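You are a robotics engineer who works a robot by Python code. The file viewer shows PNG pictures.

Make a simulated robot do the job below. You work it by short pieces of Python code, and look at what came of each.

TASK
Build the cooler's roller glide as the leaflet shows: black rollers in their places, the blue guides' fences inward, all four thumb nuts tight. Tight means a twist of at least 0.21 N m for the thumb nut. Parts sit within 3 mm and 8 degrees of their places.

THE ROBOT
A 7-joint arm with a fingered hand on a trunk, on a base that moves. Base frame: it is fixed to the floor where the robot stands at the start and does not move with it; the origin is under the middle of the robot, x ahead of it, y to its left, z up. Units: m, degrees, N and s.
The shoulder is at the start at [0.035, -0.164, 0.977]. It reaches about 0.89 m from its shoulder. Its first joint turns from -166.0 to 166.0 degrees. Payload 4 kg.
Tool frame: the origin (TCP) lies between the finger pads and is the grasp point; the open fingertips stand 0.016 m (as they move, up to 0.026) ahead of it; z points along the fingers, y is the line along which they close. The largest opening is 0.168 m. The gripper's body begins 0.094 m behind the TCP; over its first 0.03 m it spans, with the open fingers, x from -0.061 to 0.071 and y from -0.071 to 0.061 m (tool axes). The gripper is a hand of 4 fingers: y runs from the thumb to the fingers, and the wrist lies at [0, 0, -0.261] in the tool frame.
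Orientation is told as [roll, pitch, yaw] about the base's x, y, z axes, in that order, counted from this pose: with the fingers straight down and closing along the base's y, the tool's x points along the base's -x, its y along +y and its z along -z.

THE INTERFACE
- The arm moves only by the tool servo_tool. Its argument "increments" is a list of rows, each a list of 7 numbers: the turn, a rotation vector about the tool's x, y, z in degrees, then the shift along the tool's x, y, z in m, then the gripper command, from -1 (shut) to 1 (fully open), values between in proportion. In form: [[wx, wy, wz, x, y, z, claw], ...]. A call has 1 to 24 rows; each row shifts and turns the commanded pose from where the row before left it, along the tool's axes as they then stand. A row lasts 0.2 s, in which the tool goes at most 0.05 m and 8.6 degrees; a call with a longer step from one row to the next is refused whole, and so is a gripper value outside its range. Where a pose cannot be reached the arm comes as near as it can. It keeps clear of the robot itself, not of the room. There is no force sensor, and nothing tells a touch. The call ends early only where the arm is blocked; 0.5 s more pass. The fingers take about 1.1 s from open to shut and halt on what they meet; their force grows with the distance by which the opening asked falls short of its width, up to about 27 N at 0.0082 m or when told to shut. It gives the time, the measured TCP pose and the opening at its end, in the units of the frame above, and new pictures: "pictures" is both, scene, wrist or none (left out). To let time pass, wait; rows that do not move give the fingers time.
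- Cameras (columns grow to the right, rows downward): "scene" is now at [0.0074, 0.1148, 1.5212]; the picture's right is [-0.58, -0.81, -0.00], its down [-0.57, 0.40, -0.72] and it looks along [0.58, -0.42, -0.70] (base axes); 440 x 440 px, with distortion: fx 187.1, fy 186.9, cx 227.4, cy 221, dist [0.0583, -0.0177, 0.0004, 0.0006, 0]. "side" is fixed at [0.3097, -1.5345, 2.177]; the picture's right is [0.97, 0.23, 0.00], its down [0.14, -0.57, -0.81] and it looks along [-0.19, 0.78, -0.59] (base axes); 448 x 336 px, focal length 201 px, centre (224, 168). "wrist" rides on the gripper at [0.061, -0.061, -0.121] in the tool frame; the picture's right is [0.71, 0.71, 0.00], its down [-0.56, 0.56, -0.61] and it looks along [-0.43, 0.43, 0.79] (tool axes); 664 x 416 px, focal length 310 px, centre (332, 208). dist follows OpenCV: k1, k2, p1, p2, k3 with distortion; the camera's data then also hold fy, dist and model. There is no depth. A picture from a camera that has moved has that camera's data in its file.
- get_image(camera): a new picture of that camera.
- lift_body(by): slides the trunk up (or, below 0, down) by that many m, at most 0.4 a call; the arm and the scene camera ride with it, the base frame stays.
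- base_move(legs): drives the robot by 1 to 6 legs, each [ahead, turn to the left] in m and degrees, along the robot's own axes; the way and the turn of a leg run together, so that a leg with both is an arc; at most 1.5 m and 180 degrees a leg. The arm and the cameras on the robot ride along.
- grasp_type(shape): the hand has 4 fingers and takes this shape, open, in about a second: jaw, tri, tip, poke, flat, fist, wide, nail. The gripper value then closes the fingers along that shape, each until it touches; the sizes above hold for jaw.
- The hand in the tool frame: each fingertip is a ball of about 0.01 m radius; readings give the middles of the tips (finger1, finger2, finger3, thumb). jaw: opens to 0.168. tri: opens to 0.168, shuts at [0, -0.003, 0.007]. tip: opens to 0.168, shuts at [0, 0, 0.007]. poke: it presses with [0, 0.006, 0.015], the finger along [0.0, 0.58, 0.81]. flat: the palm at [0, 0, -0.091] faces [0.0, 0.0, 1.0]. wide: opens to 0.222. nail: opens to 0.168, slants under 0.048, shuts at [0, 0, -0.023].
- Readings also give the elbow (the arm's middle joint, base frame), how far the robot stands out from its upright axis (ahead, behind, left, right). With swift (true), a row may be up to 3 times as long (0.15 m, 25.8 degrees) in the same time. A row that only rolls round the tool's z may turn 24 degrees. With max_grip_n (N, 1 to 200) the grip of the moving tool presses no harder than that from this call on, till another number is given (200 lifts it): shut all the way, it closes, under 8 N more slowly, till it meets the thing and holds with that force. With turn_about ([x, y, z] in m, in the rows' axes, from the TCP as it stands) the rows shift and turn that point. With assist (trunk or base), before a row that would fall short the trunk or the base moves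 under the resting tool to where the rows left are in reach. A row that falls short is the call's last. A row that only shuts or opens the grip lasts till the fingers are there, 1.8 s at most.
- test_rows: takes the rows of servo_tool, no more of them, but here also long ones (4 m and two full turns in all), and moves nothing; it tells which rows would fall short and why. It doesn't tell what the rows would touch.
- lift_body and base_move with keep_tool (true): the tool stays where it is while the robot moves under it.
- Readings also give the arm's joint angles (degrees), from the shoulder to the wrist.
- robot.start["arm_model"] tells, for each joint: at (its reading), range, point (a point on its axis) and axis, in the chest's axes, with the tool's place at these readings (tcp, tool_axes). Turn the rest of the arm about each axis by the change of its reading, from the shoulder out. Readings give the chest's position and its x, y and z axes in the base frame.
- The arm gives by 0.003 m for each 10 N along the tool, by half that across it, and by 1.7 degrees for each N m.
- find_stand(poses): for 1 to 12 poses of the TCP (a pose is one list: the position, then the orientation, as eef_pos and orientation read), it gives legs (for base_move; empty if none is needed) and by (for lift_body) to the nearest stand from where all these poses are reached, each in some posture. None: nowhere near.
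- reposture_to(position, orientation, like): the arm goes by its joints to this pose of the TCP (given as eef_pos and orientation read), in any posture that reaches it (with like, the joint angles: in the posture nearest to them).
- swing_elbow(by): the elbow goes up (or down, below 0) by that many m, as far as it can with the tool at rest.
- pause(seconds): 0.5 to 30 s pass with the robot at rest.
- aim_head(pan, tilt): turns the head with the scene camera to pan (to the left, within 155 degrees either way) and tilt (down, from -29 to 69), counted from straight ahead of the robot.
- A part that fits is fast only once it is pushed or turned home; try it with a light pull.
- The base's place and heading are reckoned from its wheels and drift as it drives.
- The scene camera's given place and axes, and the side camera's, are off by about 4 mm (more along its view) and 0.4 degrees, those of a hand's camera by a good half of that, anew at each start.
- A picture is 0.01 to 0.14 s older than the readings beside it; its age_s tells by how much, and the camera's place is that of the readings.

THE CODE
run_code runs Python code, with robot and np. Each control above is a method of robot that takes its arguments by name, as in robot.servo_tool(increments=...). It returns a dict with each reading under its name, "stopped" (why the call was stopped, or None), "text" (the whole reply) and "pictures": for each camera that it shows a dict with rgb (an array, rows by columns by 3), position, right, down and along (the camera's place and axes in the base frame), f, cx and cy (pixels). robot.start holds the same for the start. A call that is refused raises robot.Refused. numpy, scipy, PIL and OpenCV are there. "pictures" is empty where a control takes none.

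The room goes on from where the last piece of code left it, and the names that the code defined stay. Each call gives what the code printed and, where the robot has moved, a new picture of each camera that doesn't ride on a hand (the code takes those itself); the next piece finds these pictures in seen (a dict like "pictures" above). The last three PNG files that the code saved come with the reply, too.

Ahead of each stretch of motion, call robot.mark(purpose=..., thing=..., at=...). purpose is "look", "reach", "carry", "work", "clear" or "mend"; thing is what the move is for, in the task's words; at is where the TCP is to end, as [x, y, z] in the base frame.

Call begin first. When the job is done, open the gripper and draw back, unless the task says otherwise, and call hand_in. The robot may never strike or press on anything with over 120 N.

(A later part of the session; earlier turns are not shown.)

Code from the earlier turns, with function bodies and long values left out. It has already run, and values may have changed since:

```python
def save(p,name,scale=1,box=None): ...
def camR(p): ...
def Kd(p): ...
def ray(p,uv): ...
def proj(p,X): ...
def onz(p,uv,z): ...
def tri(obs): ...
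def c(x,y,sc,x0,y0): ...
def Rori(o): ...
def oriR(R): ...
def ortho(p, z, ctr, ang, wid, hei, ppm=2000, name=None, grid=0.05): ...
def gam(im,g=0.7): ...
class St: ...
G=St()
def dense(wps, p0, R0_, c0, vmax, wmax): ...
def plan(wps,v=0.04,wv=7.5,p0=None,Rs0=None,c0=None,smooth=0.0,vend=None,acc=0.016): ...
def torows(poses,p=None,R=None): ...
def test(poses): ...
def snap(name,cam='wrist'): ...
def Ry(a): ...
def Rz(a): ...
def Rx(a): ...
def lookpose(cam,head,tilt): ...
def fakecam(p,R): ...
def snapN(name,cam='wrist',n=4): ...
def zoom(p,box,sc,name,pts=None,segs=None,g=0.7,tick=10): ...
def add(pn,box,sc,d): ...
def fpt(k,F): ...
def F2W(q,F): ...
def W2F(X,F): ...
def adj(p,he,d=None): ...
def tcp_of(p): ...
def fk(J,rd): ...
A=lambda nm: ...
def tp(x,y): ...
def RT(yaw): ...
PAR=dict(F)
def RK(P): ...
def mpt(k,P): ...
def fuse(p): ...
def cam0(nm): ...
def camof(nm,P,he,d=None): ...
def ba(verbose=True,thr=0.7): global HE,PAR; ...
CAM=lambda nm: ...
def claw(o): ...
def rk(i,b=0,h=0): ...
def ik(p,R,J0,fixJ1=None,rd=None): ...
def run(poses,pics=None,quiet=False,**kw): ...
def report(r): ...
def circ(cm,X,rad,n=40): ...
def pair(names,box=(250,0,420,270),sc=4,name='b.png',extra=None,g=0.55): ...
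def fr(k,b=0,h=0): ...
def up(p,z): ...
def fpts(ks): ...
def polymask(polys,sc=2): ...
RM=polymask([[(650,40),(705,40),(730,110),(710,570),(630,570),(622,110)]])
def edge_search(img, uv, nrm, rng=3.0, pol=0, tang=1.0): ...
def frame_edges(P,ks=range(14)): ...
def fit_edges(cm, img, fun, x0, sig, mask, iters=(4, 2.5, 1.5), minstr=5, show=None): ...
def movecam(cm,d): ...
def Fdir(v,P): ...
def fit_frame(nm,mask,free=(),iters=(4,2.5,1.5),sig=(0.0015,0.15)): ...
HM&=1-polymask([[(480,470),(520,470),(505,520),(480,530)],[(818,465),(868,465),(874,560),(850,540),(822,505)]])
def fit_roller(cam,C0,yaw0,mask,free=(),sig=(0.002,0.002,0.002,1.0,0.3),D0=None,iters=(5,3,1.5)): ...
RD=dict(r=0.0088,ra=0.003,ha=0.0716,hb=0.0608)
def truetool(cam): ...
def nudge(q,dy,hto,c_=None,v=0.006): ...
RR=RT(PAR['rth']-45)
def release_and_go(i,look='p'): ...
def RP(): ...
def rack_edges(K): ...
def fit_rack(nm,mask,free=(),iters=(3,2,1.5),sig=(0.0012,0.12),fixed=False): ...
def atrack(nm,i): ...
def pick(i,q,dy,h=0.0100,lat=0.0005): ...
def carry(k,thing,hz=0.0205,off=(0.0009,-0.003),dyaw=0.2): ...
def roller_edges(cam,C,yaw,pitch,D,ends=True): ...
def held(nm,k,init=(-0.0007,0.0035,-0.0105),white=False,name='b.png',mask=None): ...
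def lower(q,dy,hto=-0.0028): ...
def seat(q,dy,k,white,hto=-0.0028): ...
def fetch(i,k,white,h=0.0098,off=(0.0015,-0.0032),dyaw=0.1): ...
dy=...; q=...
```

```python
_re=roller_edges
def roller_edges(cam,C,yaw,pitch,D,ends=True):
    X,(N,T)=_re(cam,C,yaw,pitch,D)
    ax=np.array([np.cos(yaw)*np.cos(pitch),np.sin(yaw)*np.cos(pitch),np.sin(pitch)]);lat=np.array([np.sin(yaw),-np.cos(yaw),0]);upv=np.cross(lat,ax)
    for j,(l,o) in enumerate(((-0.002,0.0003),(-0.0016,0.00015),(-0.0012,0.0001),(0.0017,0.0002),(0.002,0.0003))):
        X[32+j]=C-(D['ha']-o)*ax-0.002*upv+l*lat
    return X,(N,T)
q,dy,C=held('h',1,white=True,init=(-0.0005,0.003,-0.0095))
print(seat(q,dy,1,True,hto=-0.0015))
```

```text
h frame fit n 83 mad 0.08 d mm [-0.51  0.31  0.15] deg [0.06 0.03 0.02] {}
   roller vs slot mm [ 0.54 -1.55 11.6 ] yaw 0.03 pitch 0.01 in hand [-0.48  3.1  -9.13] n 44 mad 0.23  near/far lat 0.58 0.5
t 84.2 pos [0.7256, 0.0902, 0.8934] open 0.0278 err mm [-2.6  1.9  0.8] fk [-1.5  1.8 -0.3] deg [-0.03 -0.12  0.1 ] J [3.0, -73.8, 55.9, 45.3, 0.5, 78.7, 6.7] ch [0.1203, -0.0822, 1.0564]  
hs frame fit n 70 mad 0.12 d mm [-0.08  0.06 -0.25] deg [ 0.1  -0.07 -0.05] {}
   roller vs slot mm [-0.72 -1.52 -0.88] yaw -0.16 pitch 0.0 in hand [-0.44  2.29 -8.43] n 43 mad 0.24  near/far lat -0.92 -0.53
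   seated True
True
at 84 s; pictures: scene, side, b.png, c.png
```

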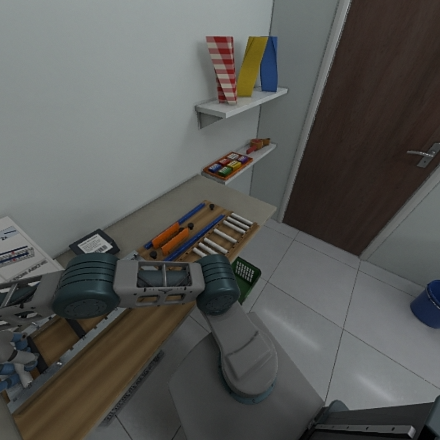

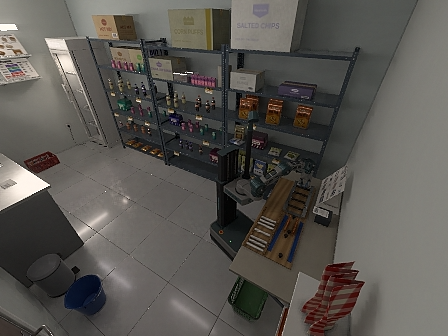

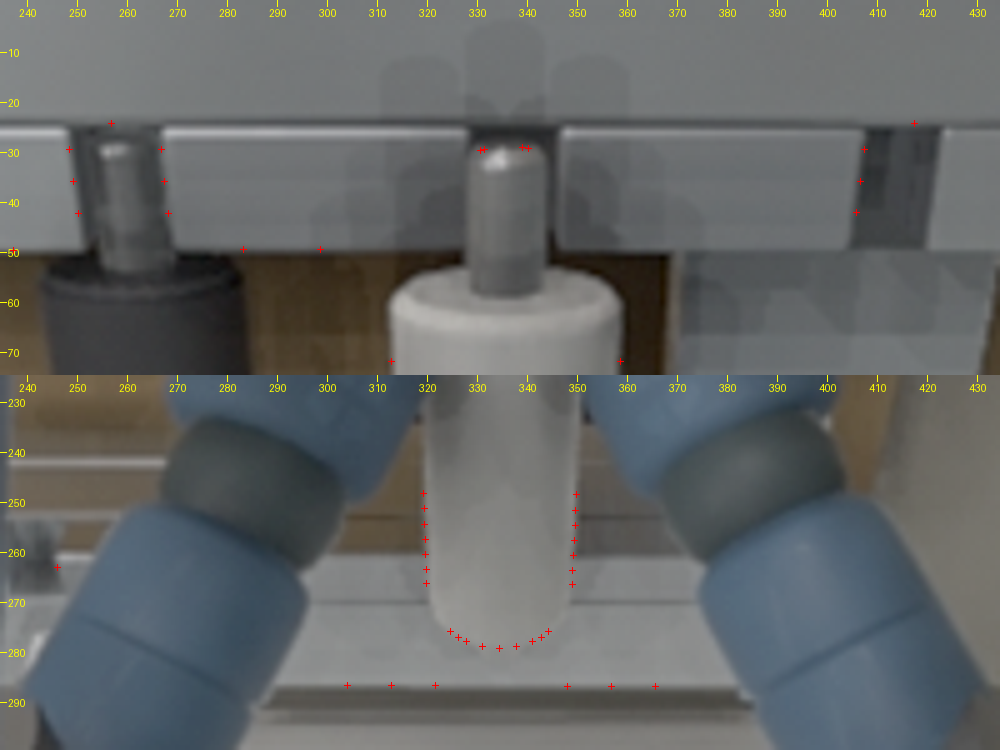

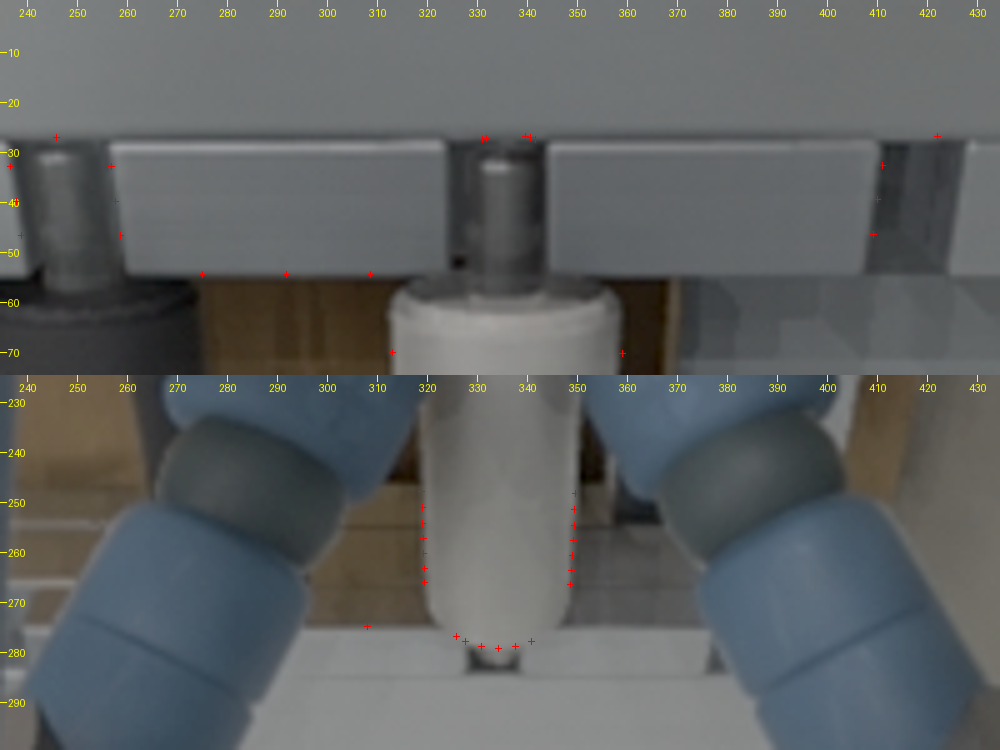

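```python
def release_and_go(i,rel=0.029):
    robot.mark(purpose='clear',thing='roller',at=[float(x) for x in up(G.p,0.93)])
    run([(G.p,G.R,claw(rel))],quiet=True)
    snapN('rel',n=2);pair(['rel'],box=(200,0,470,300),sc=3,name='c.png')
    robot.mark(purpose='reach',thing='white roller',at=[float(x) for x in rk(i,-0.003,0.0105)])
    ps=[(G.p+[0,0,0.003],G.R,G.c)]
    ps+=plan([(up(G.p,0.94),G.R,G.c),(up(rk(i,-0.003),0.94),RR,claw(0.032)),(rk(i,-0.003,0.03),RR,claw(0.032))],smooth=0.6,v=0.04,acc=0.014,vend=0.008,p0=ps[0][0])
    ps=[(p,R,claw(rel) if j<3 else claw(0.0322)) for j,(p,R,_) in enumerate(ps)]
    return run(ps)
OP=claw(0.0322)
q,dy,C=fetch(4,3,True,h=0.0100,off=(0.0012,-0.0025))
```

```text
t 89.7 pos [0.4204, -0.3976, 0.9013] open 0.0315 err mm [-2.1  0.5  0.2] fk [-1.2  1.1  0.7] deg [ 0.01 -0.11  0.15] J [83.6, -96.1, 15.0, 110.4, -0.1, 54.5, -51.0] ch [0.1201, -0.0816, 1.0552]  
r rack fit n 129 mad 0.14 d mm [-0.01 -0.51  0.5 ] deg [0.04 0.01 0.03] {}
   tool vs rack place 4 [-0.12 -4.64 30.71] yaw 0.14
g0 rack fit n 122 mad 0.21 d mm [-0.38 -0.76 -0.03] deg [ 0.07 -0.03  0.  ] {}
   tool vs rack place 4 [ 0.42 -3.04  9.9 ] yaw 0.13
   tips [0.0252 0.0255 0.0245 0.0248]
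g1 rack fit n 120 mad 0.18 d mm [-0.03 -0.38 -0.03] deg [ 0.07 -0.04  0.1 ] {}
   tool vs rack place 4 [ 0.55 -3.02  9.82] yaw 0.13
   open 0.0283 tips [0.022  0.0218 0.0216 0.0222]
t 96.9 pos [0.7087, 0.0288, 0.9061] open 0.0282 err mm [-0.5  2.1  0.4] fk [-0.2  1.8  0.5] deg [-0.05 -0.14 -0.13] J [15.5, -82.5, 50.3, 52.9, 0.5, 76.7, 3.1] ch [0.1195, -0.0816, 1.0576]  
h frame fit n 109 mad 0.11 d mm [-0.2  -0.08 -0.43] deg [0.03 0.02 0.1 ] {}
   roller vs slot mm [-1.14 -0.08 10.52] yaw 0.39 pitch 0.01 in hand [-0.7   3.51 -9.99] n 43 mad 0.23  near/far lat -0.66 -1.61
at 97 s; pictures: scene, side, c.png, a.png, b.png
```

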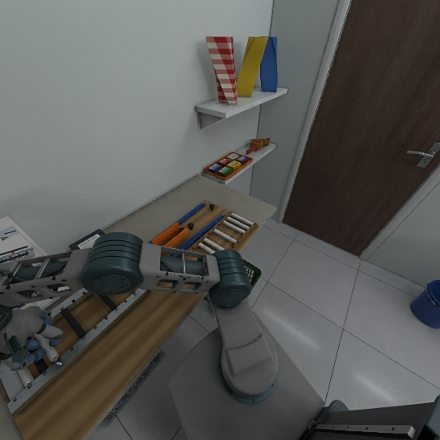

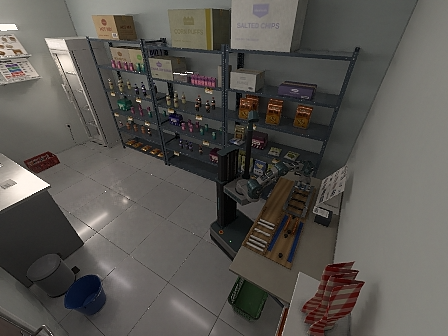

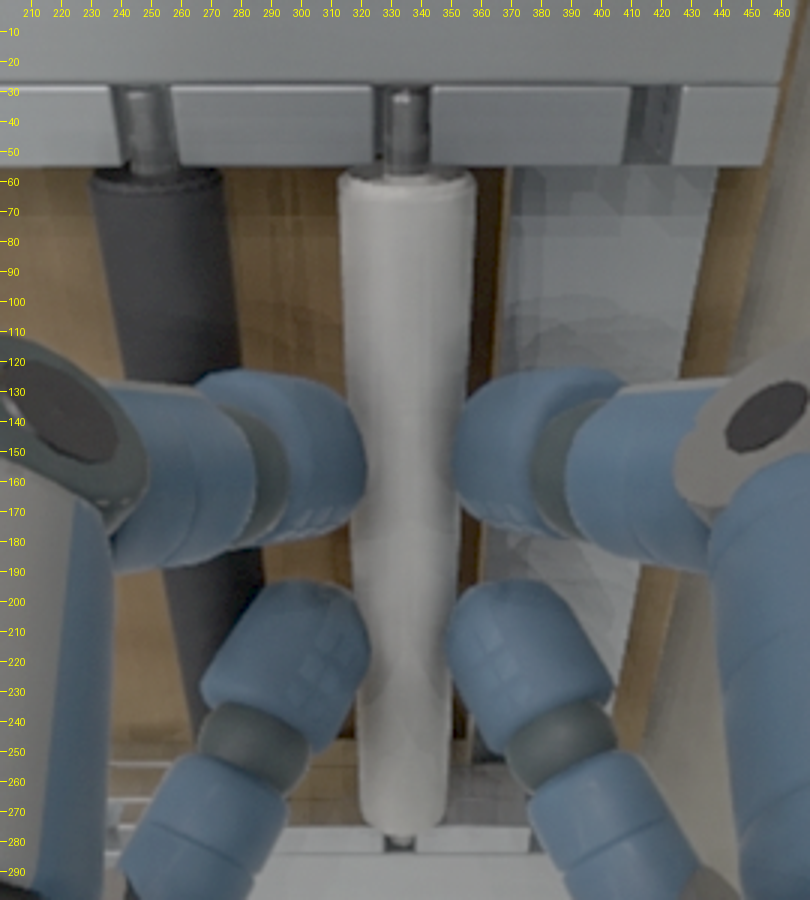

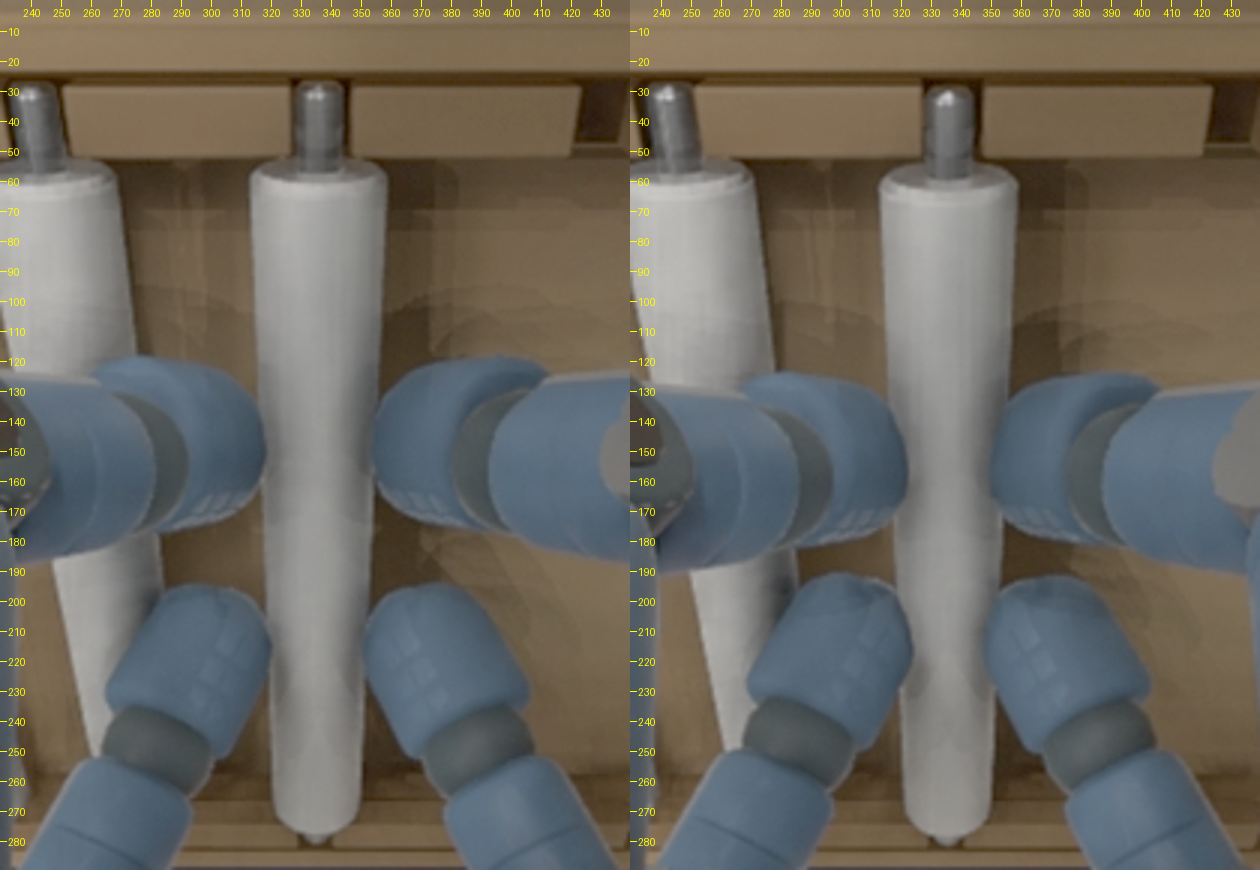

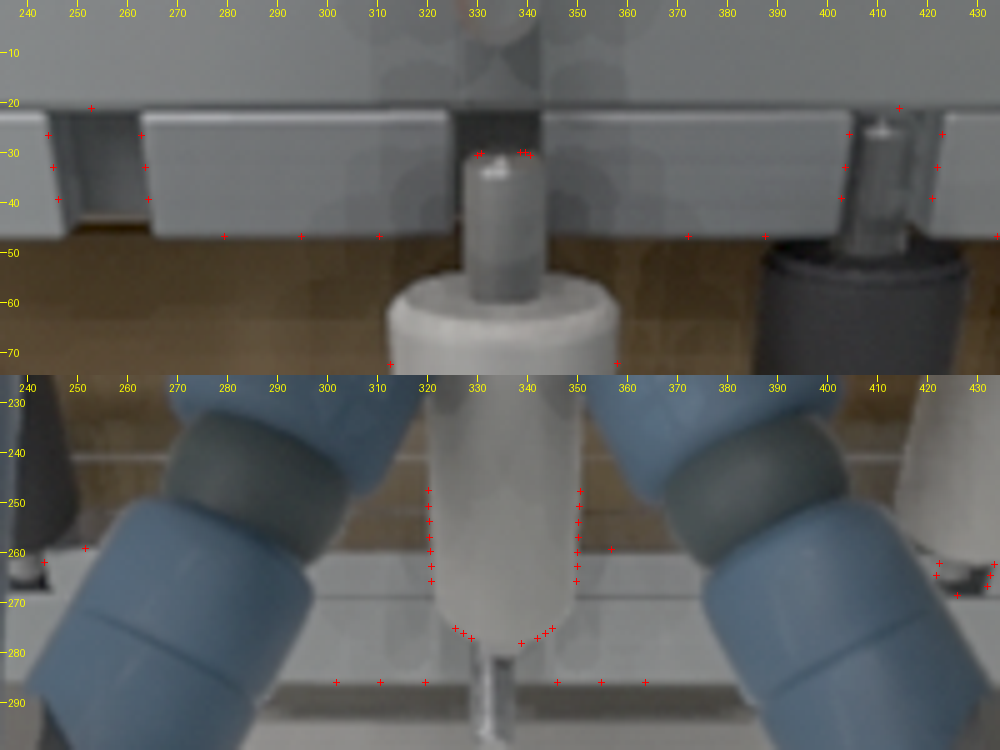

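```python
def seat(q,dy,k,white,hto=-0.0018):
    inh0=G.inh.copy();q=q.copy();q[0]*=0.8;dy*=0.8
    lower(q,dy,hto);snapN('hs',n=3);q,dy,C=held('hs',k,init=G.inh,white=white,name='c.png')
    ok=q[2]<0.0003 and abs(G.inh[2]-inh0[2])<0.0014 and abs(q[0])<0.0013
    print('   seated',ok);return ok
if seat(q,dy,3,True): q,dy,C=fetch(5,4,True,h=0.0100,off=(0.0017,-0.0028))
```

```text
t 98.3 pos [0.7072, 0.0257, 0.8942] open 0.0282 err mm [-1.8 -0.1  0.8] fk [-1.5  1.3  1.5] deg [-0.   -0.1   0.28] J [16.4, -83.3, 51.0, 53.9, 0.2, 75.0, 3.2] ch [0.1194, -0.0816, 1.0576]  
hs frame fit n 91 mad 0.11 d mm [ 0.45  0.2  -0.6 ] deg [ 0.08 -0.02  0.04] {}
   roller vs slot mm [ 0.58  0.45 -2.25] yaw -0.01 pitch 0.0 in hand [ -0.78   4.57 -11.13] n 42 mad 0.1  near/far lat 0.57 0.6
   seated True
t 104.6 pos [0.4122, -0.4314, 0.902] open 0.0323 err mm [-0.3  0.7  0.9] fk [-0.9  0.5  1.1] deg [ 0.    0.01 -0.44] J [82.2, -89.3, 15.2, 109.8, 0.0, 55.0, -55.9] ch [0.12, -0.0828, 1.0543]  
r rack fit n 133 mad 0.15 d mm [-0.41  0.37  0.1 ] deg [ 0.06 -0.06  0.08] {}
   tool vs rack place 5 [-1.02 -4.15 30.93] yaw -0.32
g0 rack fit n 119 mad 0.12 d mm [-0.43  0.32 -0.48] deg [ 0.06 -0.07  0.  ] {}
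   tool vs rack place 5 [ 0.71 -3.42  9.79] yaw 0.15
   tips [0.025  0.0257 0.0244 0.0249]
g1 rack fit n 121 mad 0.18 d mm [-0.27  0.29 -0.55] deg [ 0.04 -0.03 -0.03] {}
   tool vs rack place 5 [ 0.74 -2.79  9.47] yaw 0.16
   open 0.0275 tips [0.0238 0.0235 0.022  0.023 ]
t 111.5 pos [0.7003, -0.0035, 0.9046] open 0.0275 err mm [ 0.5  0.9 -1.1] fk [ 0.6 -0.4 -0.6] deg [-0.03  0.    0.06] J [21.4, -85.9, 48.0, 56.6, 0.1, 75.4, 0.8] ch [0.1198, -0.0828, 1.0547]  
h frame fit n 118 mad 0.13 d mm [ 0.15  0.56 -0.29] deg [ 0.04 -0.05  0.04] {}
   roller vs slot mm [0.27 1.35 9.53] yaw 0.49 pitch 0.01 in hand [ -0.75   3.76 -10.07] n 43 mad 0.16  near/far lat 0.86 -0.31
at 112 s; pictures: scene, side, c.png, a.png, b.png
```

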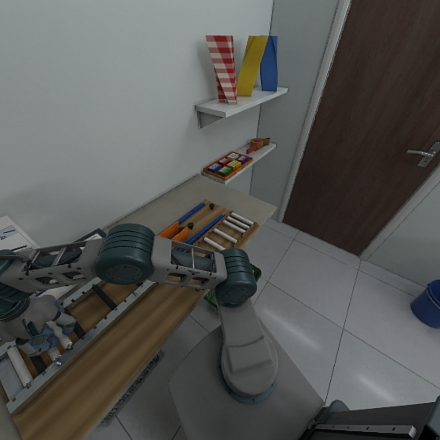

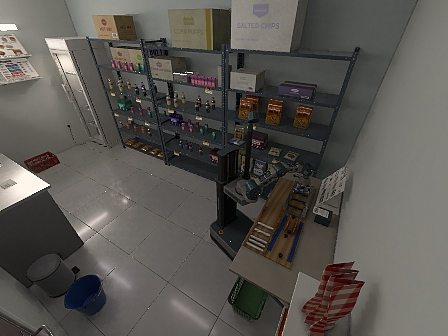

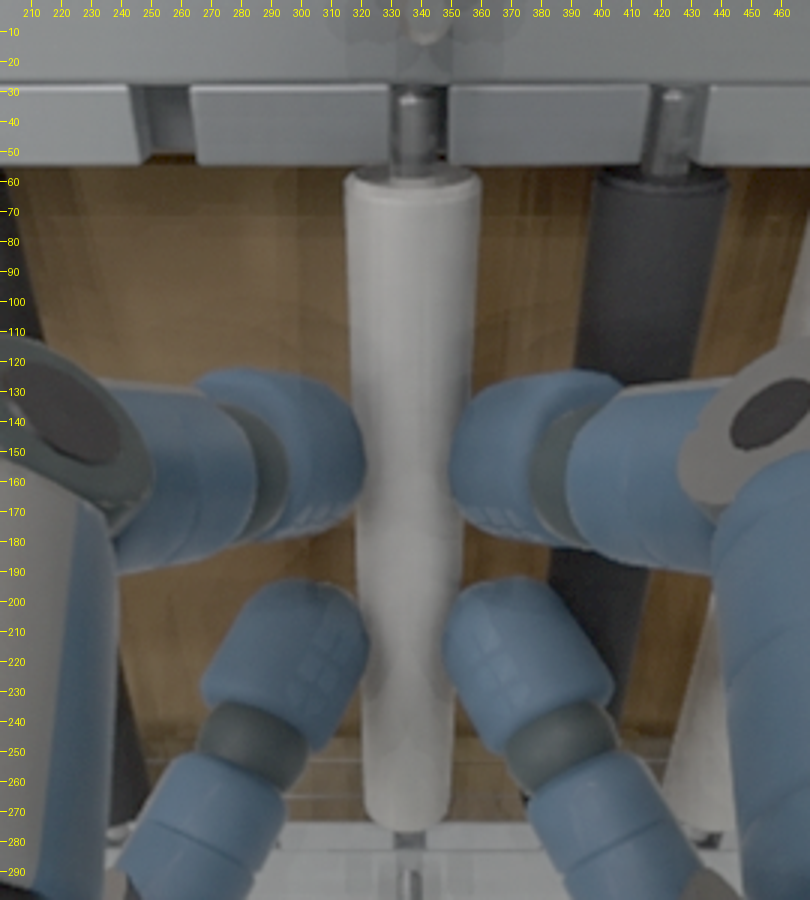

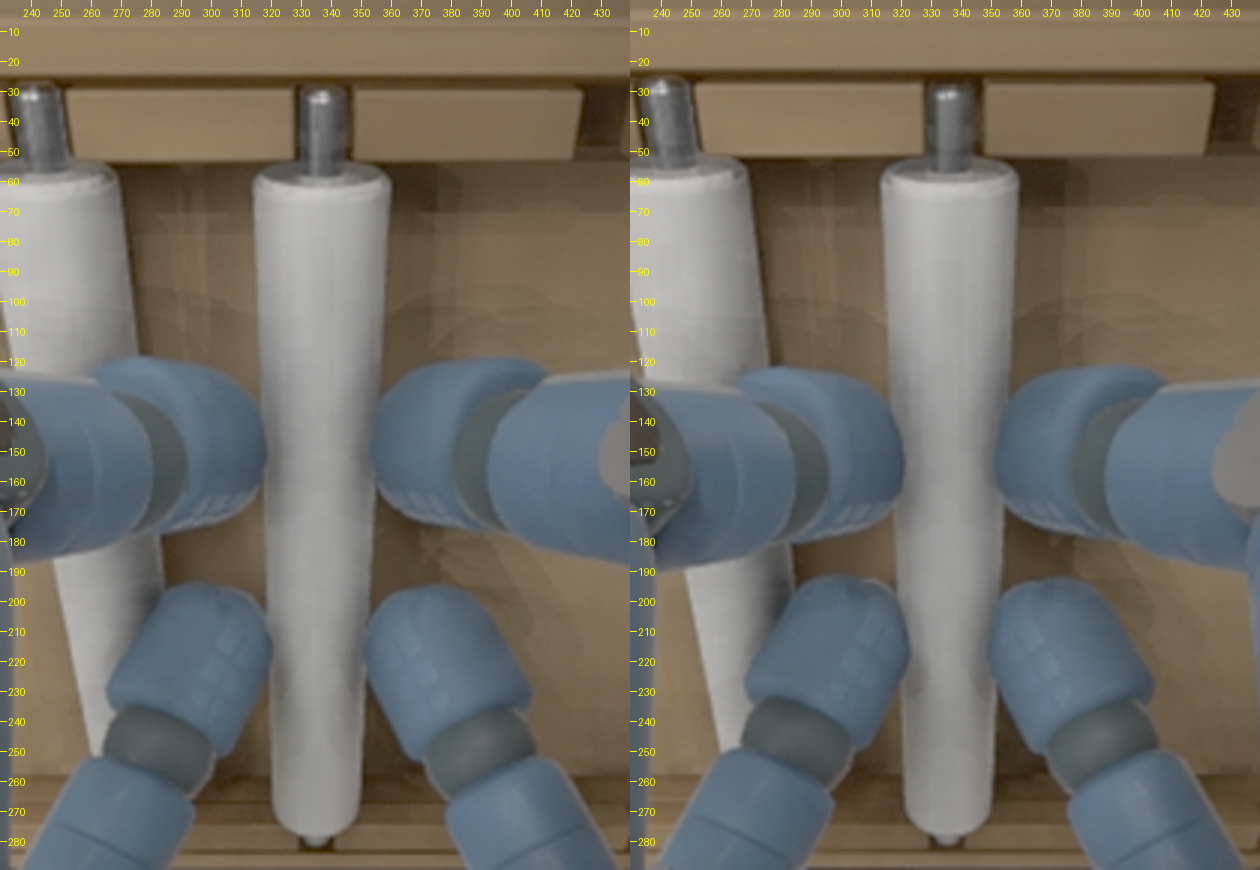

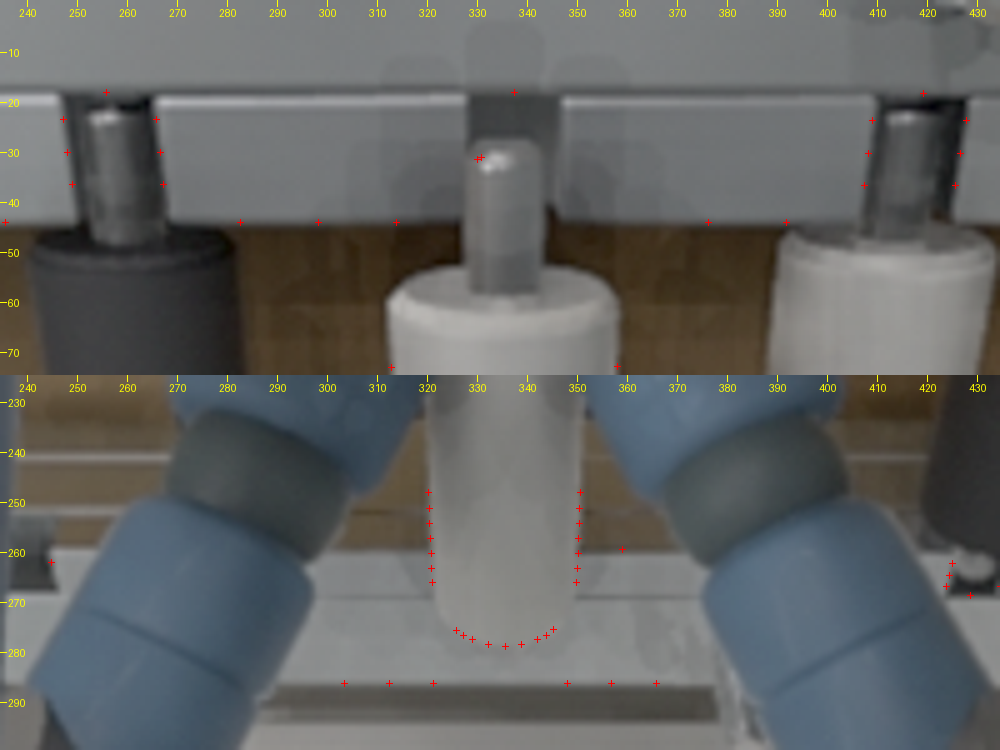

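```python
def roller_edges(cam,C,yaw,pitch,D,ends=True):
    X,(N,T)=_re(cam,C,yaw,pitch,D)
    ax=np.array([np.cos(yaw)*np.cos(pitch),np.sin(yaw)*np.cos(pitch),np.sin(pitch)]);lat=np.array([np.sin(yaw),-np.cos(yaw),0]);upv=np.cross(lat,ax)
    rr=D['r']-0.0007
    for j,qq in enumerate((-0.8,-0.62,0.62,0.8,0.71)):
        X[32+j]=C-D['hbn']*ax+rr*(np.sin(qq)*lat-np.cos(qq)*upv);T[32+j]=np.cos(qq)*lat+np.sin(qq)*upv
    return X,(N,T)
RD['hbn']=0.0612
q,dy,C=held('h',4,white=True,init=(-0.0007,0.0028,-0.0095))
cmf,_=fit_frame('h',HM|RM);print('pred axle end px',proj(cmf,C+Fdir((0,-0.0716,-0.002),PAR)))
```

```text
h frame fit n 118 mad 0.13 d mm [ 0.15  0.56 -0.29] deg [ 0.04 -0.05  0.04] {}
   roller vs slot mm [ 0.28 -0.43 10.92] yaw 0.46 pitch 0.01 in hand [-0.74  1.98 -8.68] n 44 mad 0.24  near/far lat 0.83 -0.27
h frame fit n 118 mad 0.13 d mm [ 0.15  0.56 -0.29] deg [ 0.04 -0.05  0.04] {}
pred axle end px [337.1028  25.635 ]
at 112 s; pictures: b.png
```

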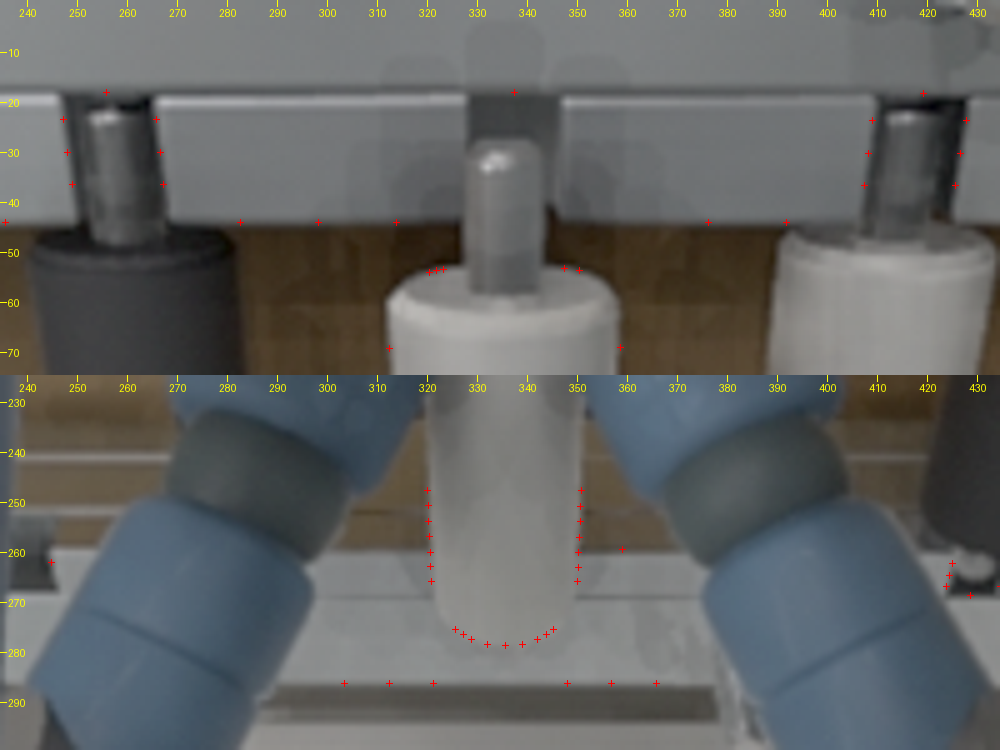

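```python
RD['hbn']=0.0618
q,dy,C=held('h',4,white=True,init=(-0.0007,0.0028,-0.0095))
seat(q,dy,4,True,hto=-0.0015)
```

```text
h frame fit n 118 mad 0.13 d mm [ 0.15  0.56 -0.29] deg [ 0.04 -0.05  0.04] {}
   roller vs slot mm [ 0.28  0.28 10.36] yaw 0.47 pitch 0.01 in hand [-0.74  2.69 -9.24] n 44 mad 0.2  near/far lat 0.85 -0.29
t 112.7 pos [0.6991, -0.0041, 0.8973] open 0.0277 err mm [-0.5 -0.   3.4] fk [ 0.6 -0.4  3.4] deg [ 0.04 -0.1   0.03] J [21.7, -86.2, 48.6, 57.2, 0.0, 74.1, 1.3] ch [0.1193, -0.0829, 1.0548]  
hs frame fit n 97 mad 0.12 d mm [ 0.48  0.68 -0.73] deg [0.04 0.03 0.01] {}
   roller vs slot mm [0.01 0.11 1.81] yaw 0.18 pitch 0.01 in hand [-0.72  2.81 -9.29] n 40 mad 0.18  near/far lat 0.23 -0.2
   seated False
at 113 s; pictures: scene, side, b.png, c.png
```

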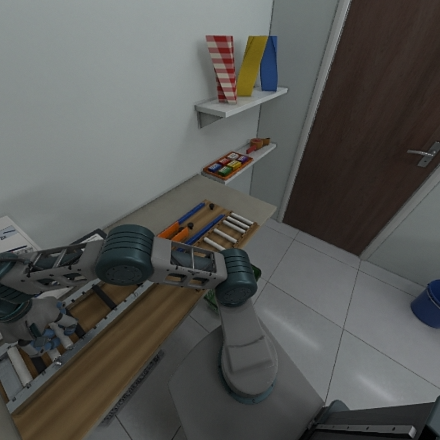

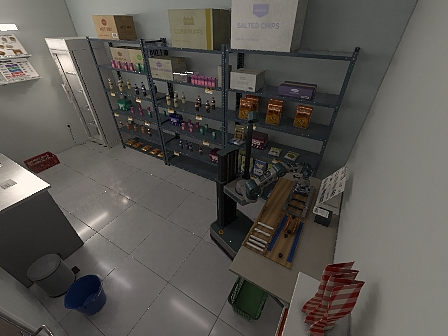

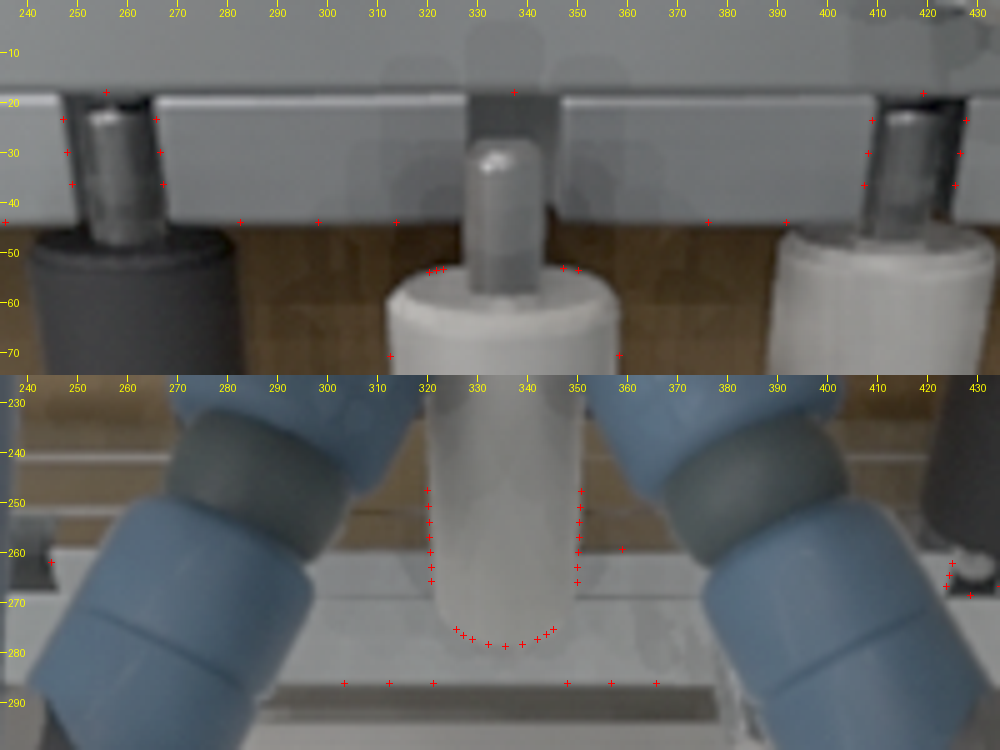

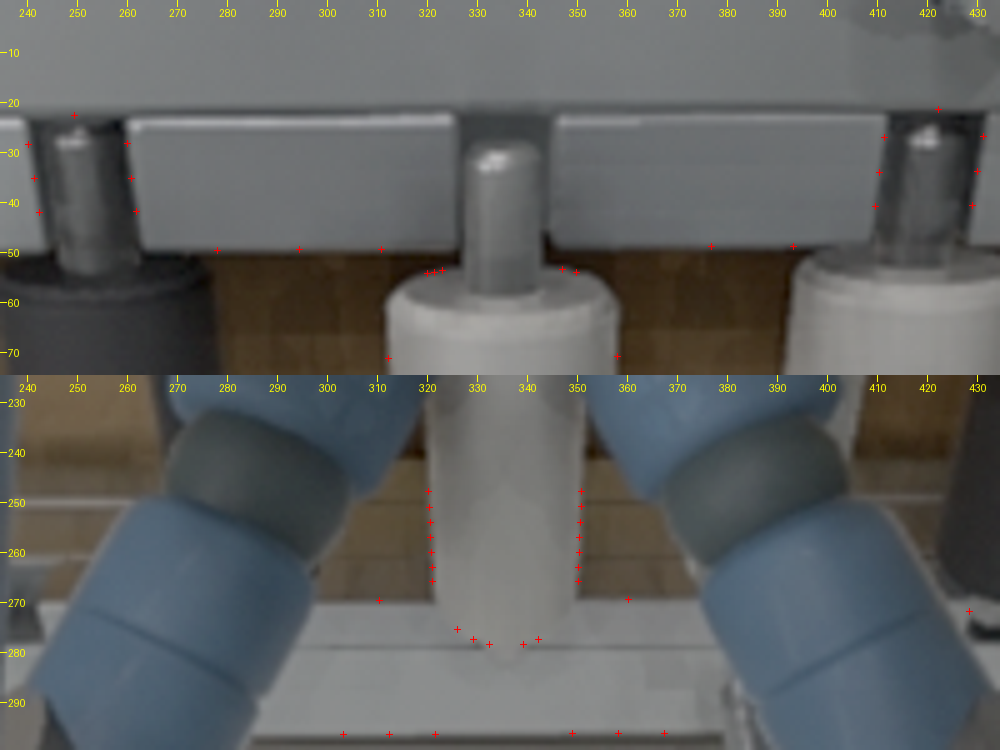

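```python
robot.mark(purpose='clear',thing='white roller',at=[float(x) for x in up(G.p,0.93)])
cR=claw(0.030);p0=G.p.copy()
r=run([(p0+[0,0,0.003],G.R,cR),(p0+[0,0,0.004],G.R,cR),(p0+[0,0,0.005],G.R,cR),(p0+[0,0,0.007],G.R,cR)]);print(r['fingertips'])
snapN('rel',n=2);pair(['rel'],box=(200,0,470,300),sc=4,name='c.png')
q,dy,C=held('rel',4,white=True,init=(-0.0007,0.0028,-0.018))
```

```text
t 114.1 pos [0.6992, -0.0043, 0.9001] open 0.03 err mm [-0.4 -0.2 -0.8] fk [ 0.2  0.4 -0.4] deg [-0.01  0.01  0.04] J [21.4, -86.0, 48.2, 57.2, 0.0, 74.6, 1.4] ch [0.1197, -0.0828, 1.0547]  
[[0.0225, -0.0003, 0.0069], [-0.0005, 0.0241, 0.0061], [-0.0225, 0.0001, 0.0067], [-0.0002, -0.0226, 0.0057]]
rel frame fit n 106 mad 0.11 d mm [ 0.31  0.6  -0.74] deg [0.04 0.03 0.03] {}
   roller vs slot mm [-0.31 -0.36  3.66] yaw 0.04 pitch 0.0 in hand [ -0.74   2.63 -10.81] n 45 mad 0.09  near/far lat -0.26 -0.35
at 114 s; pictures: scene, side, c.png, b.png
```

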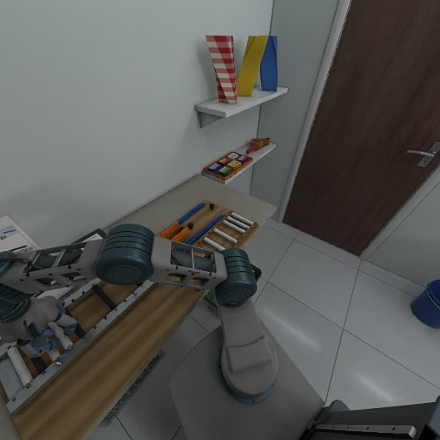

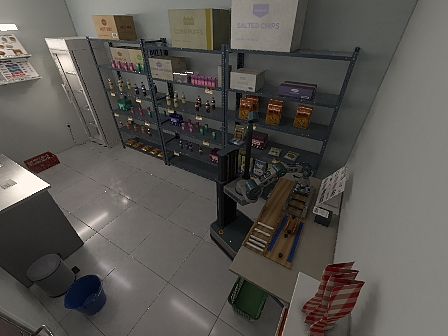

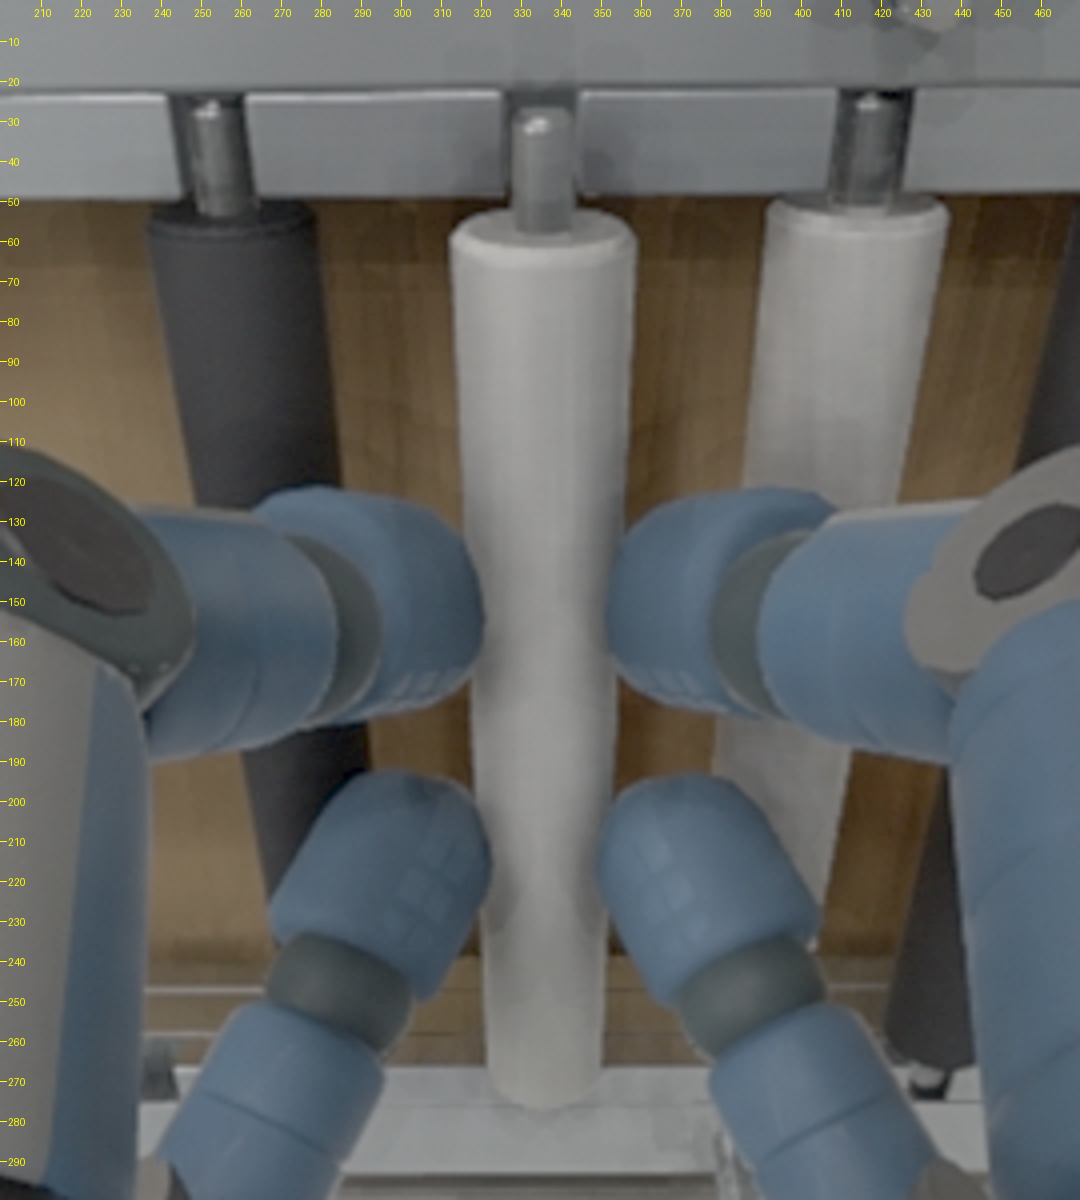

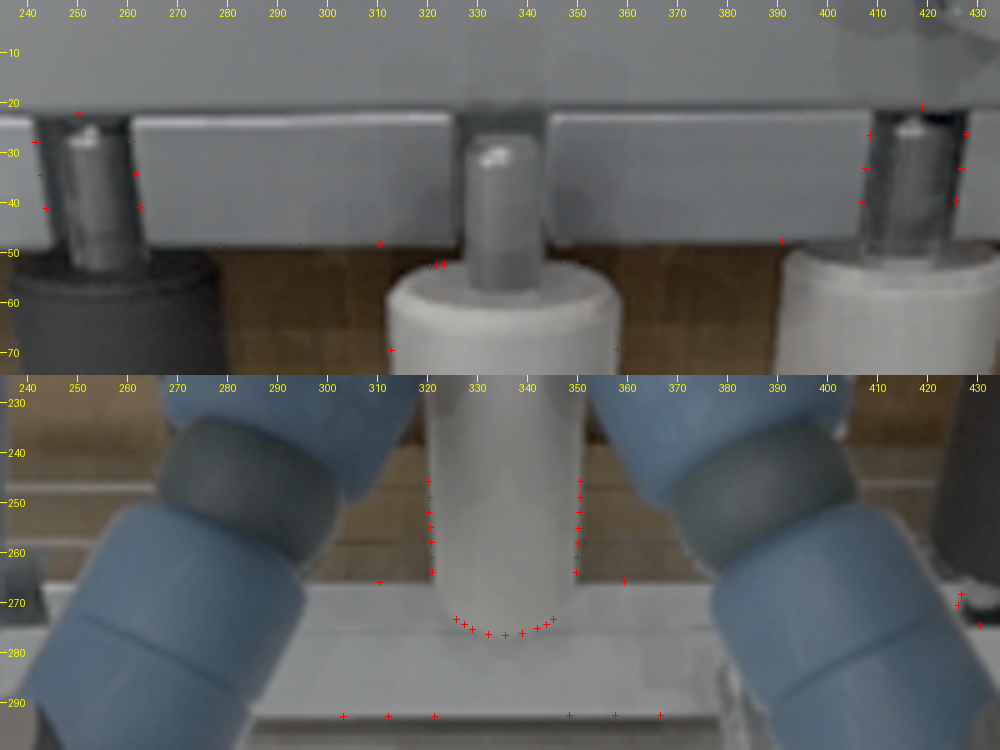

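```python
r=run([(G.p,G.R,claw(0.0332))]);print(r['fingertips'])
snapN('rel',n=2);pair(['rel'],box=(200,0,470,300),sc=4,name='c.png')
q,dy,C=held('rel',4,white=True,init=(-0.0007,0.0028,-0.0175))
```

```text
t 114.9 pos [0.6992, -0.0043, 0.9004] open 0.0351 err mm [-0.4 -0.2 -0.5] fk [0.7 0.4 0.1] deg [ 0.02 -0.09 -0.06] J [21.4, -86.0, 48.2, 57.1, 0.1, 74.6, 1.4] ch [0.1196, -0.0828, 1.0547]  
[[0.0258, -0.0001, 0.0056], [-0.0002, 0.0247, 0.0048], [-0.0235, 0.0002, 0.0061], [0.0001, -0.0254, 0.0064]]
rel frame fit n 106 mad 0.15 d mm [ 0.05  0.5  -0.56] deg [0.04 0.04 0.05] {}
   roller vs slot mm [-0.19  1.23 -4.78] yaw 0.09 pitch -0.0 in hand [ -0.69   4.21 -19.88] n 46 mad 0.12  near/far lat -0.08 -0.3
at 115 s; pictures: scene, side, c.png, b.png
```

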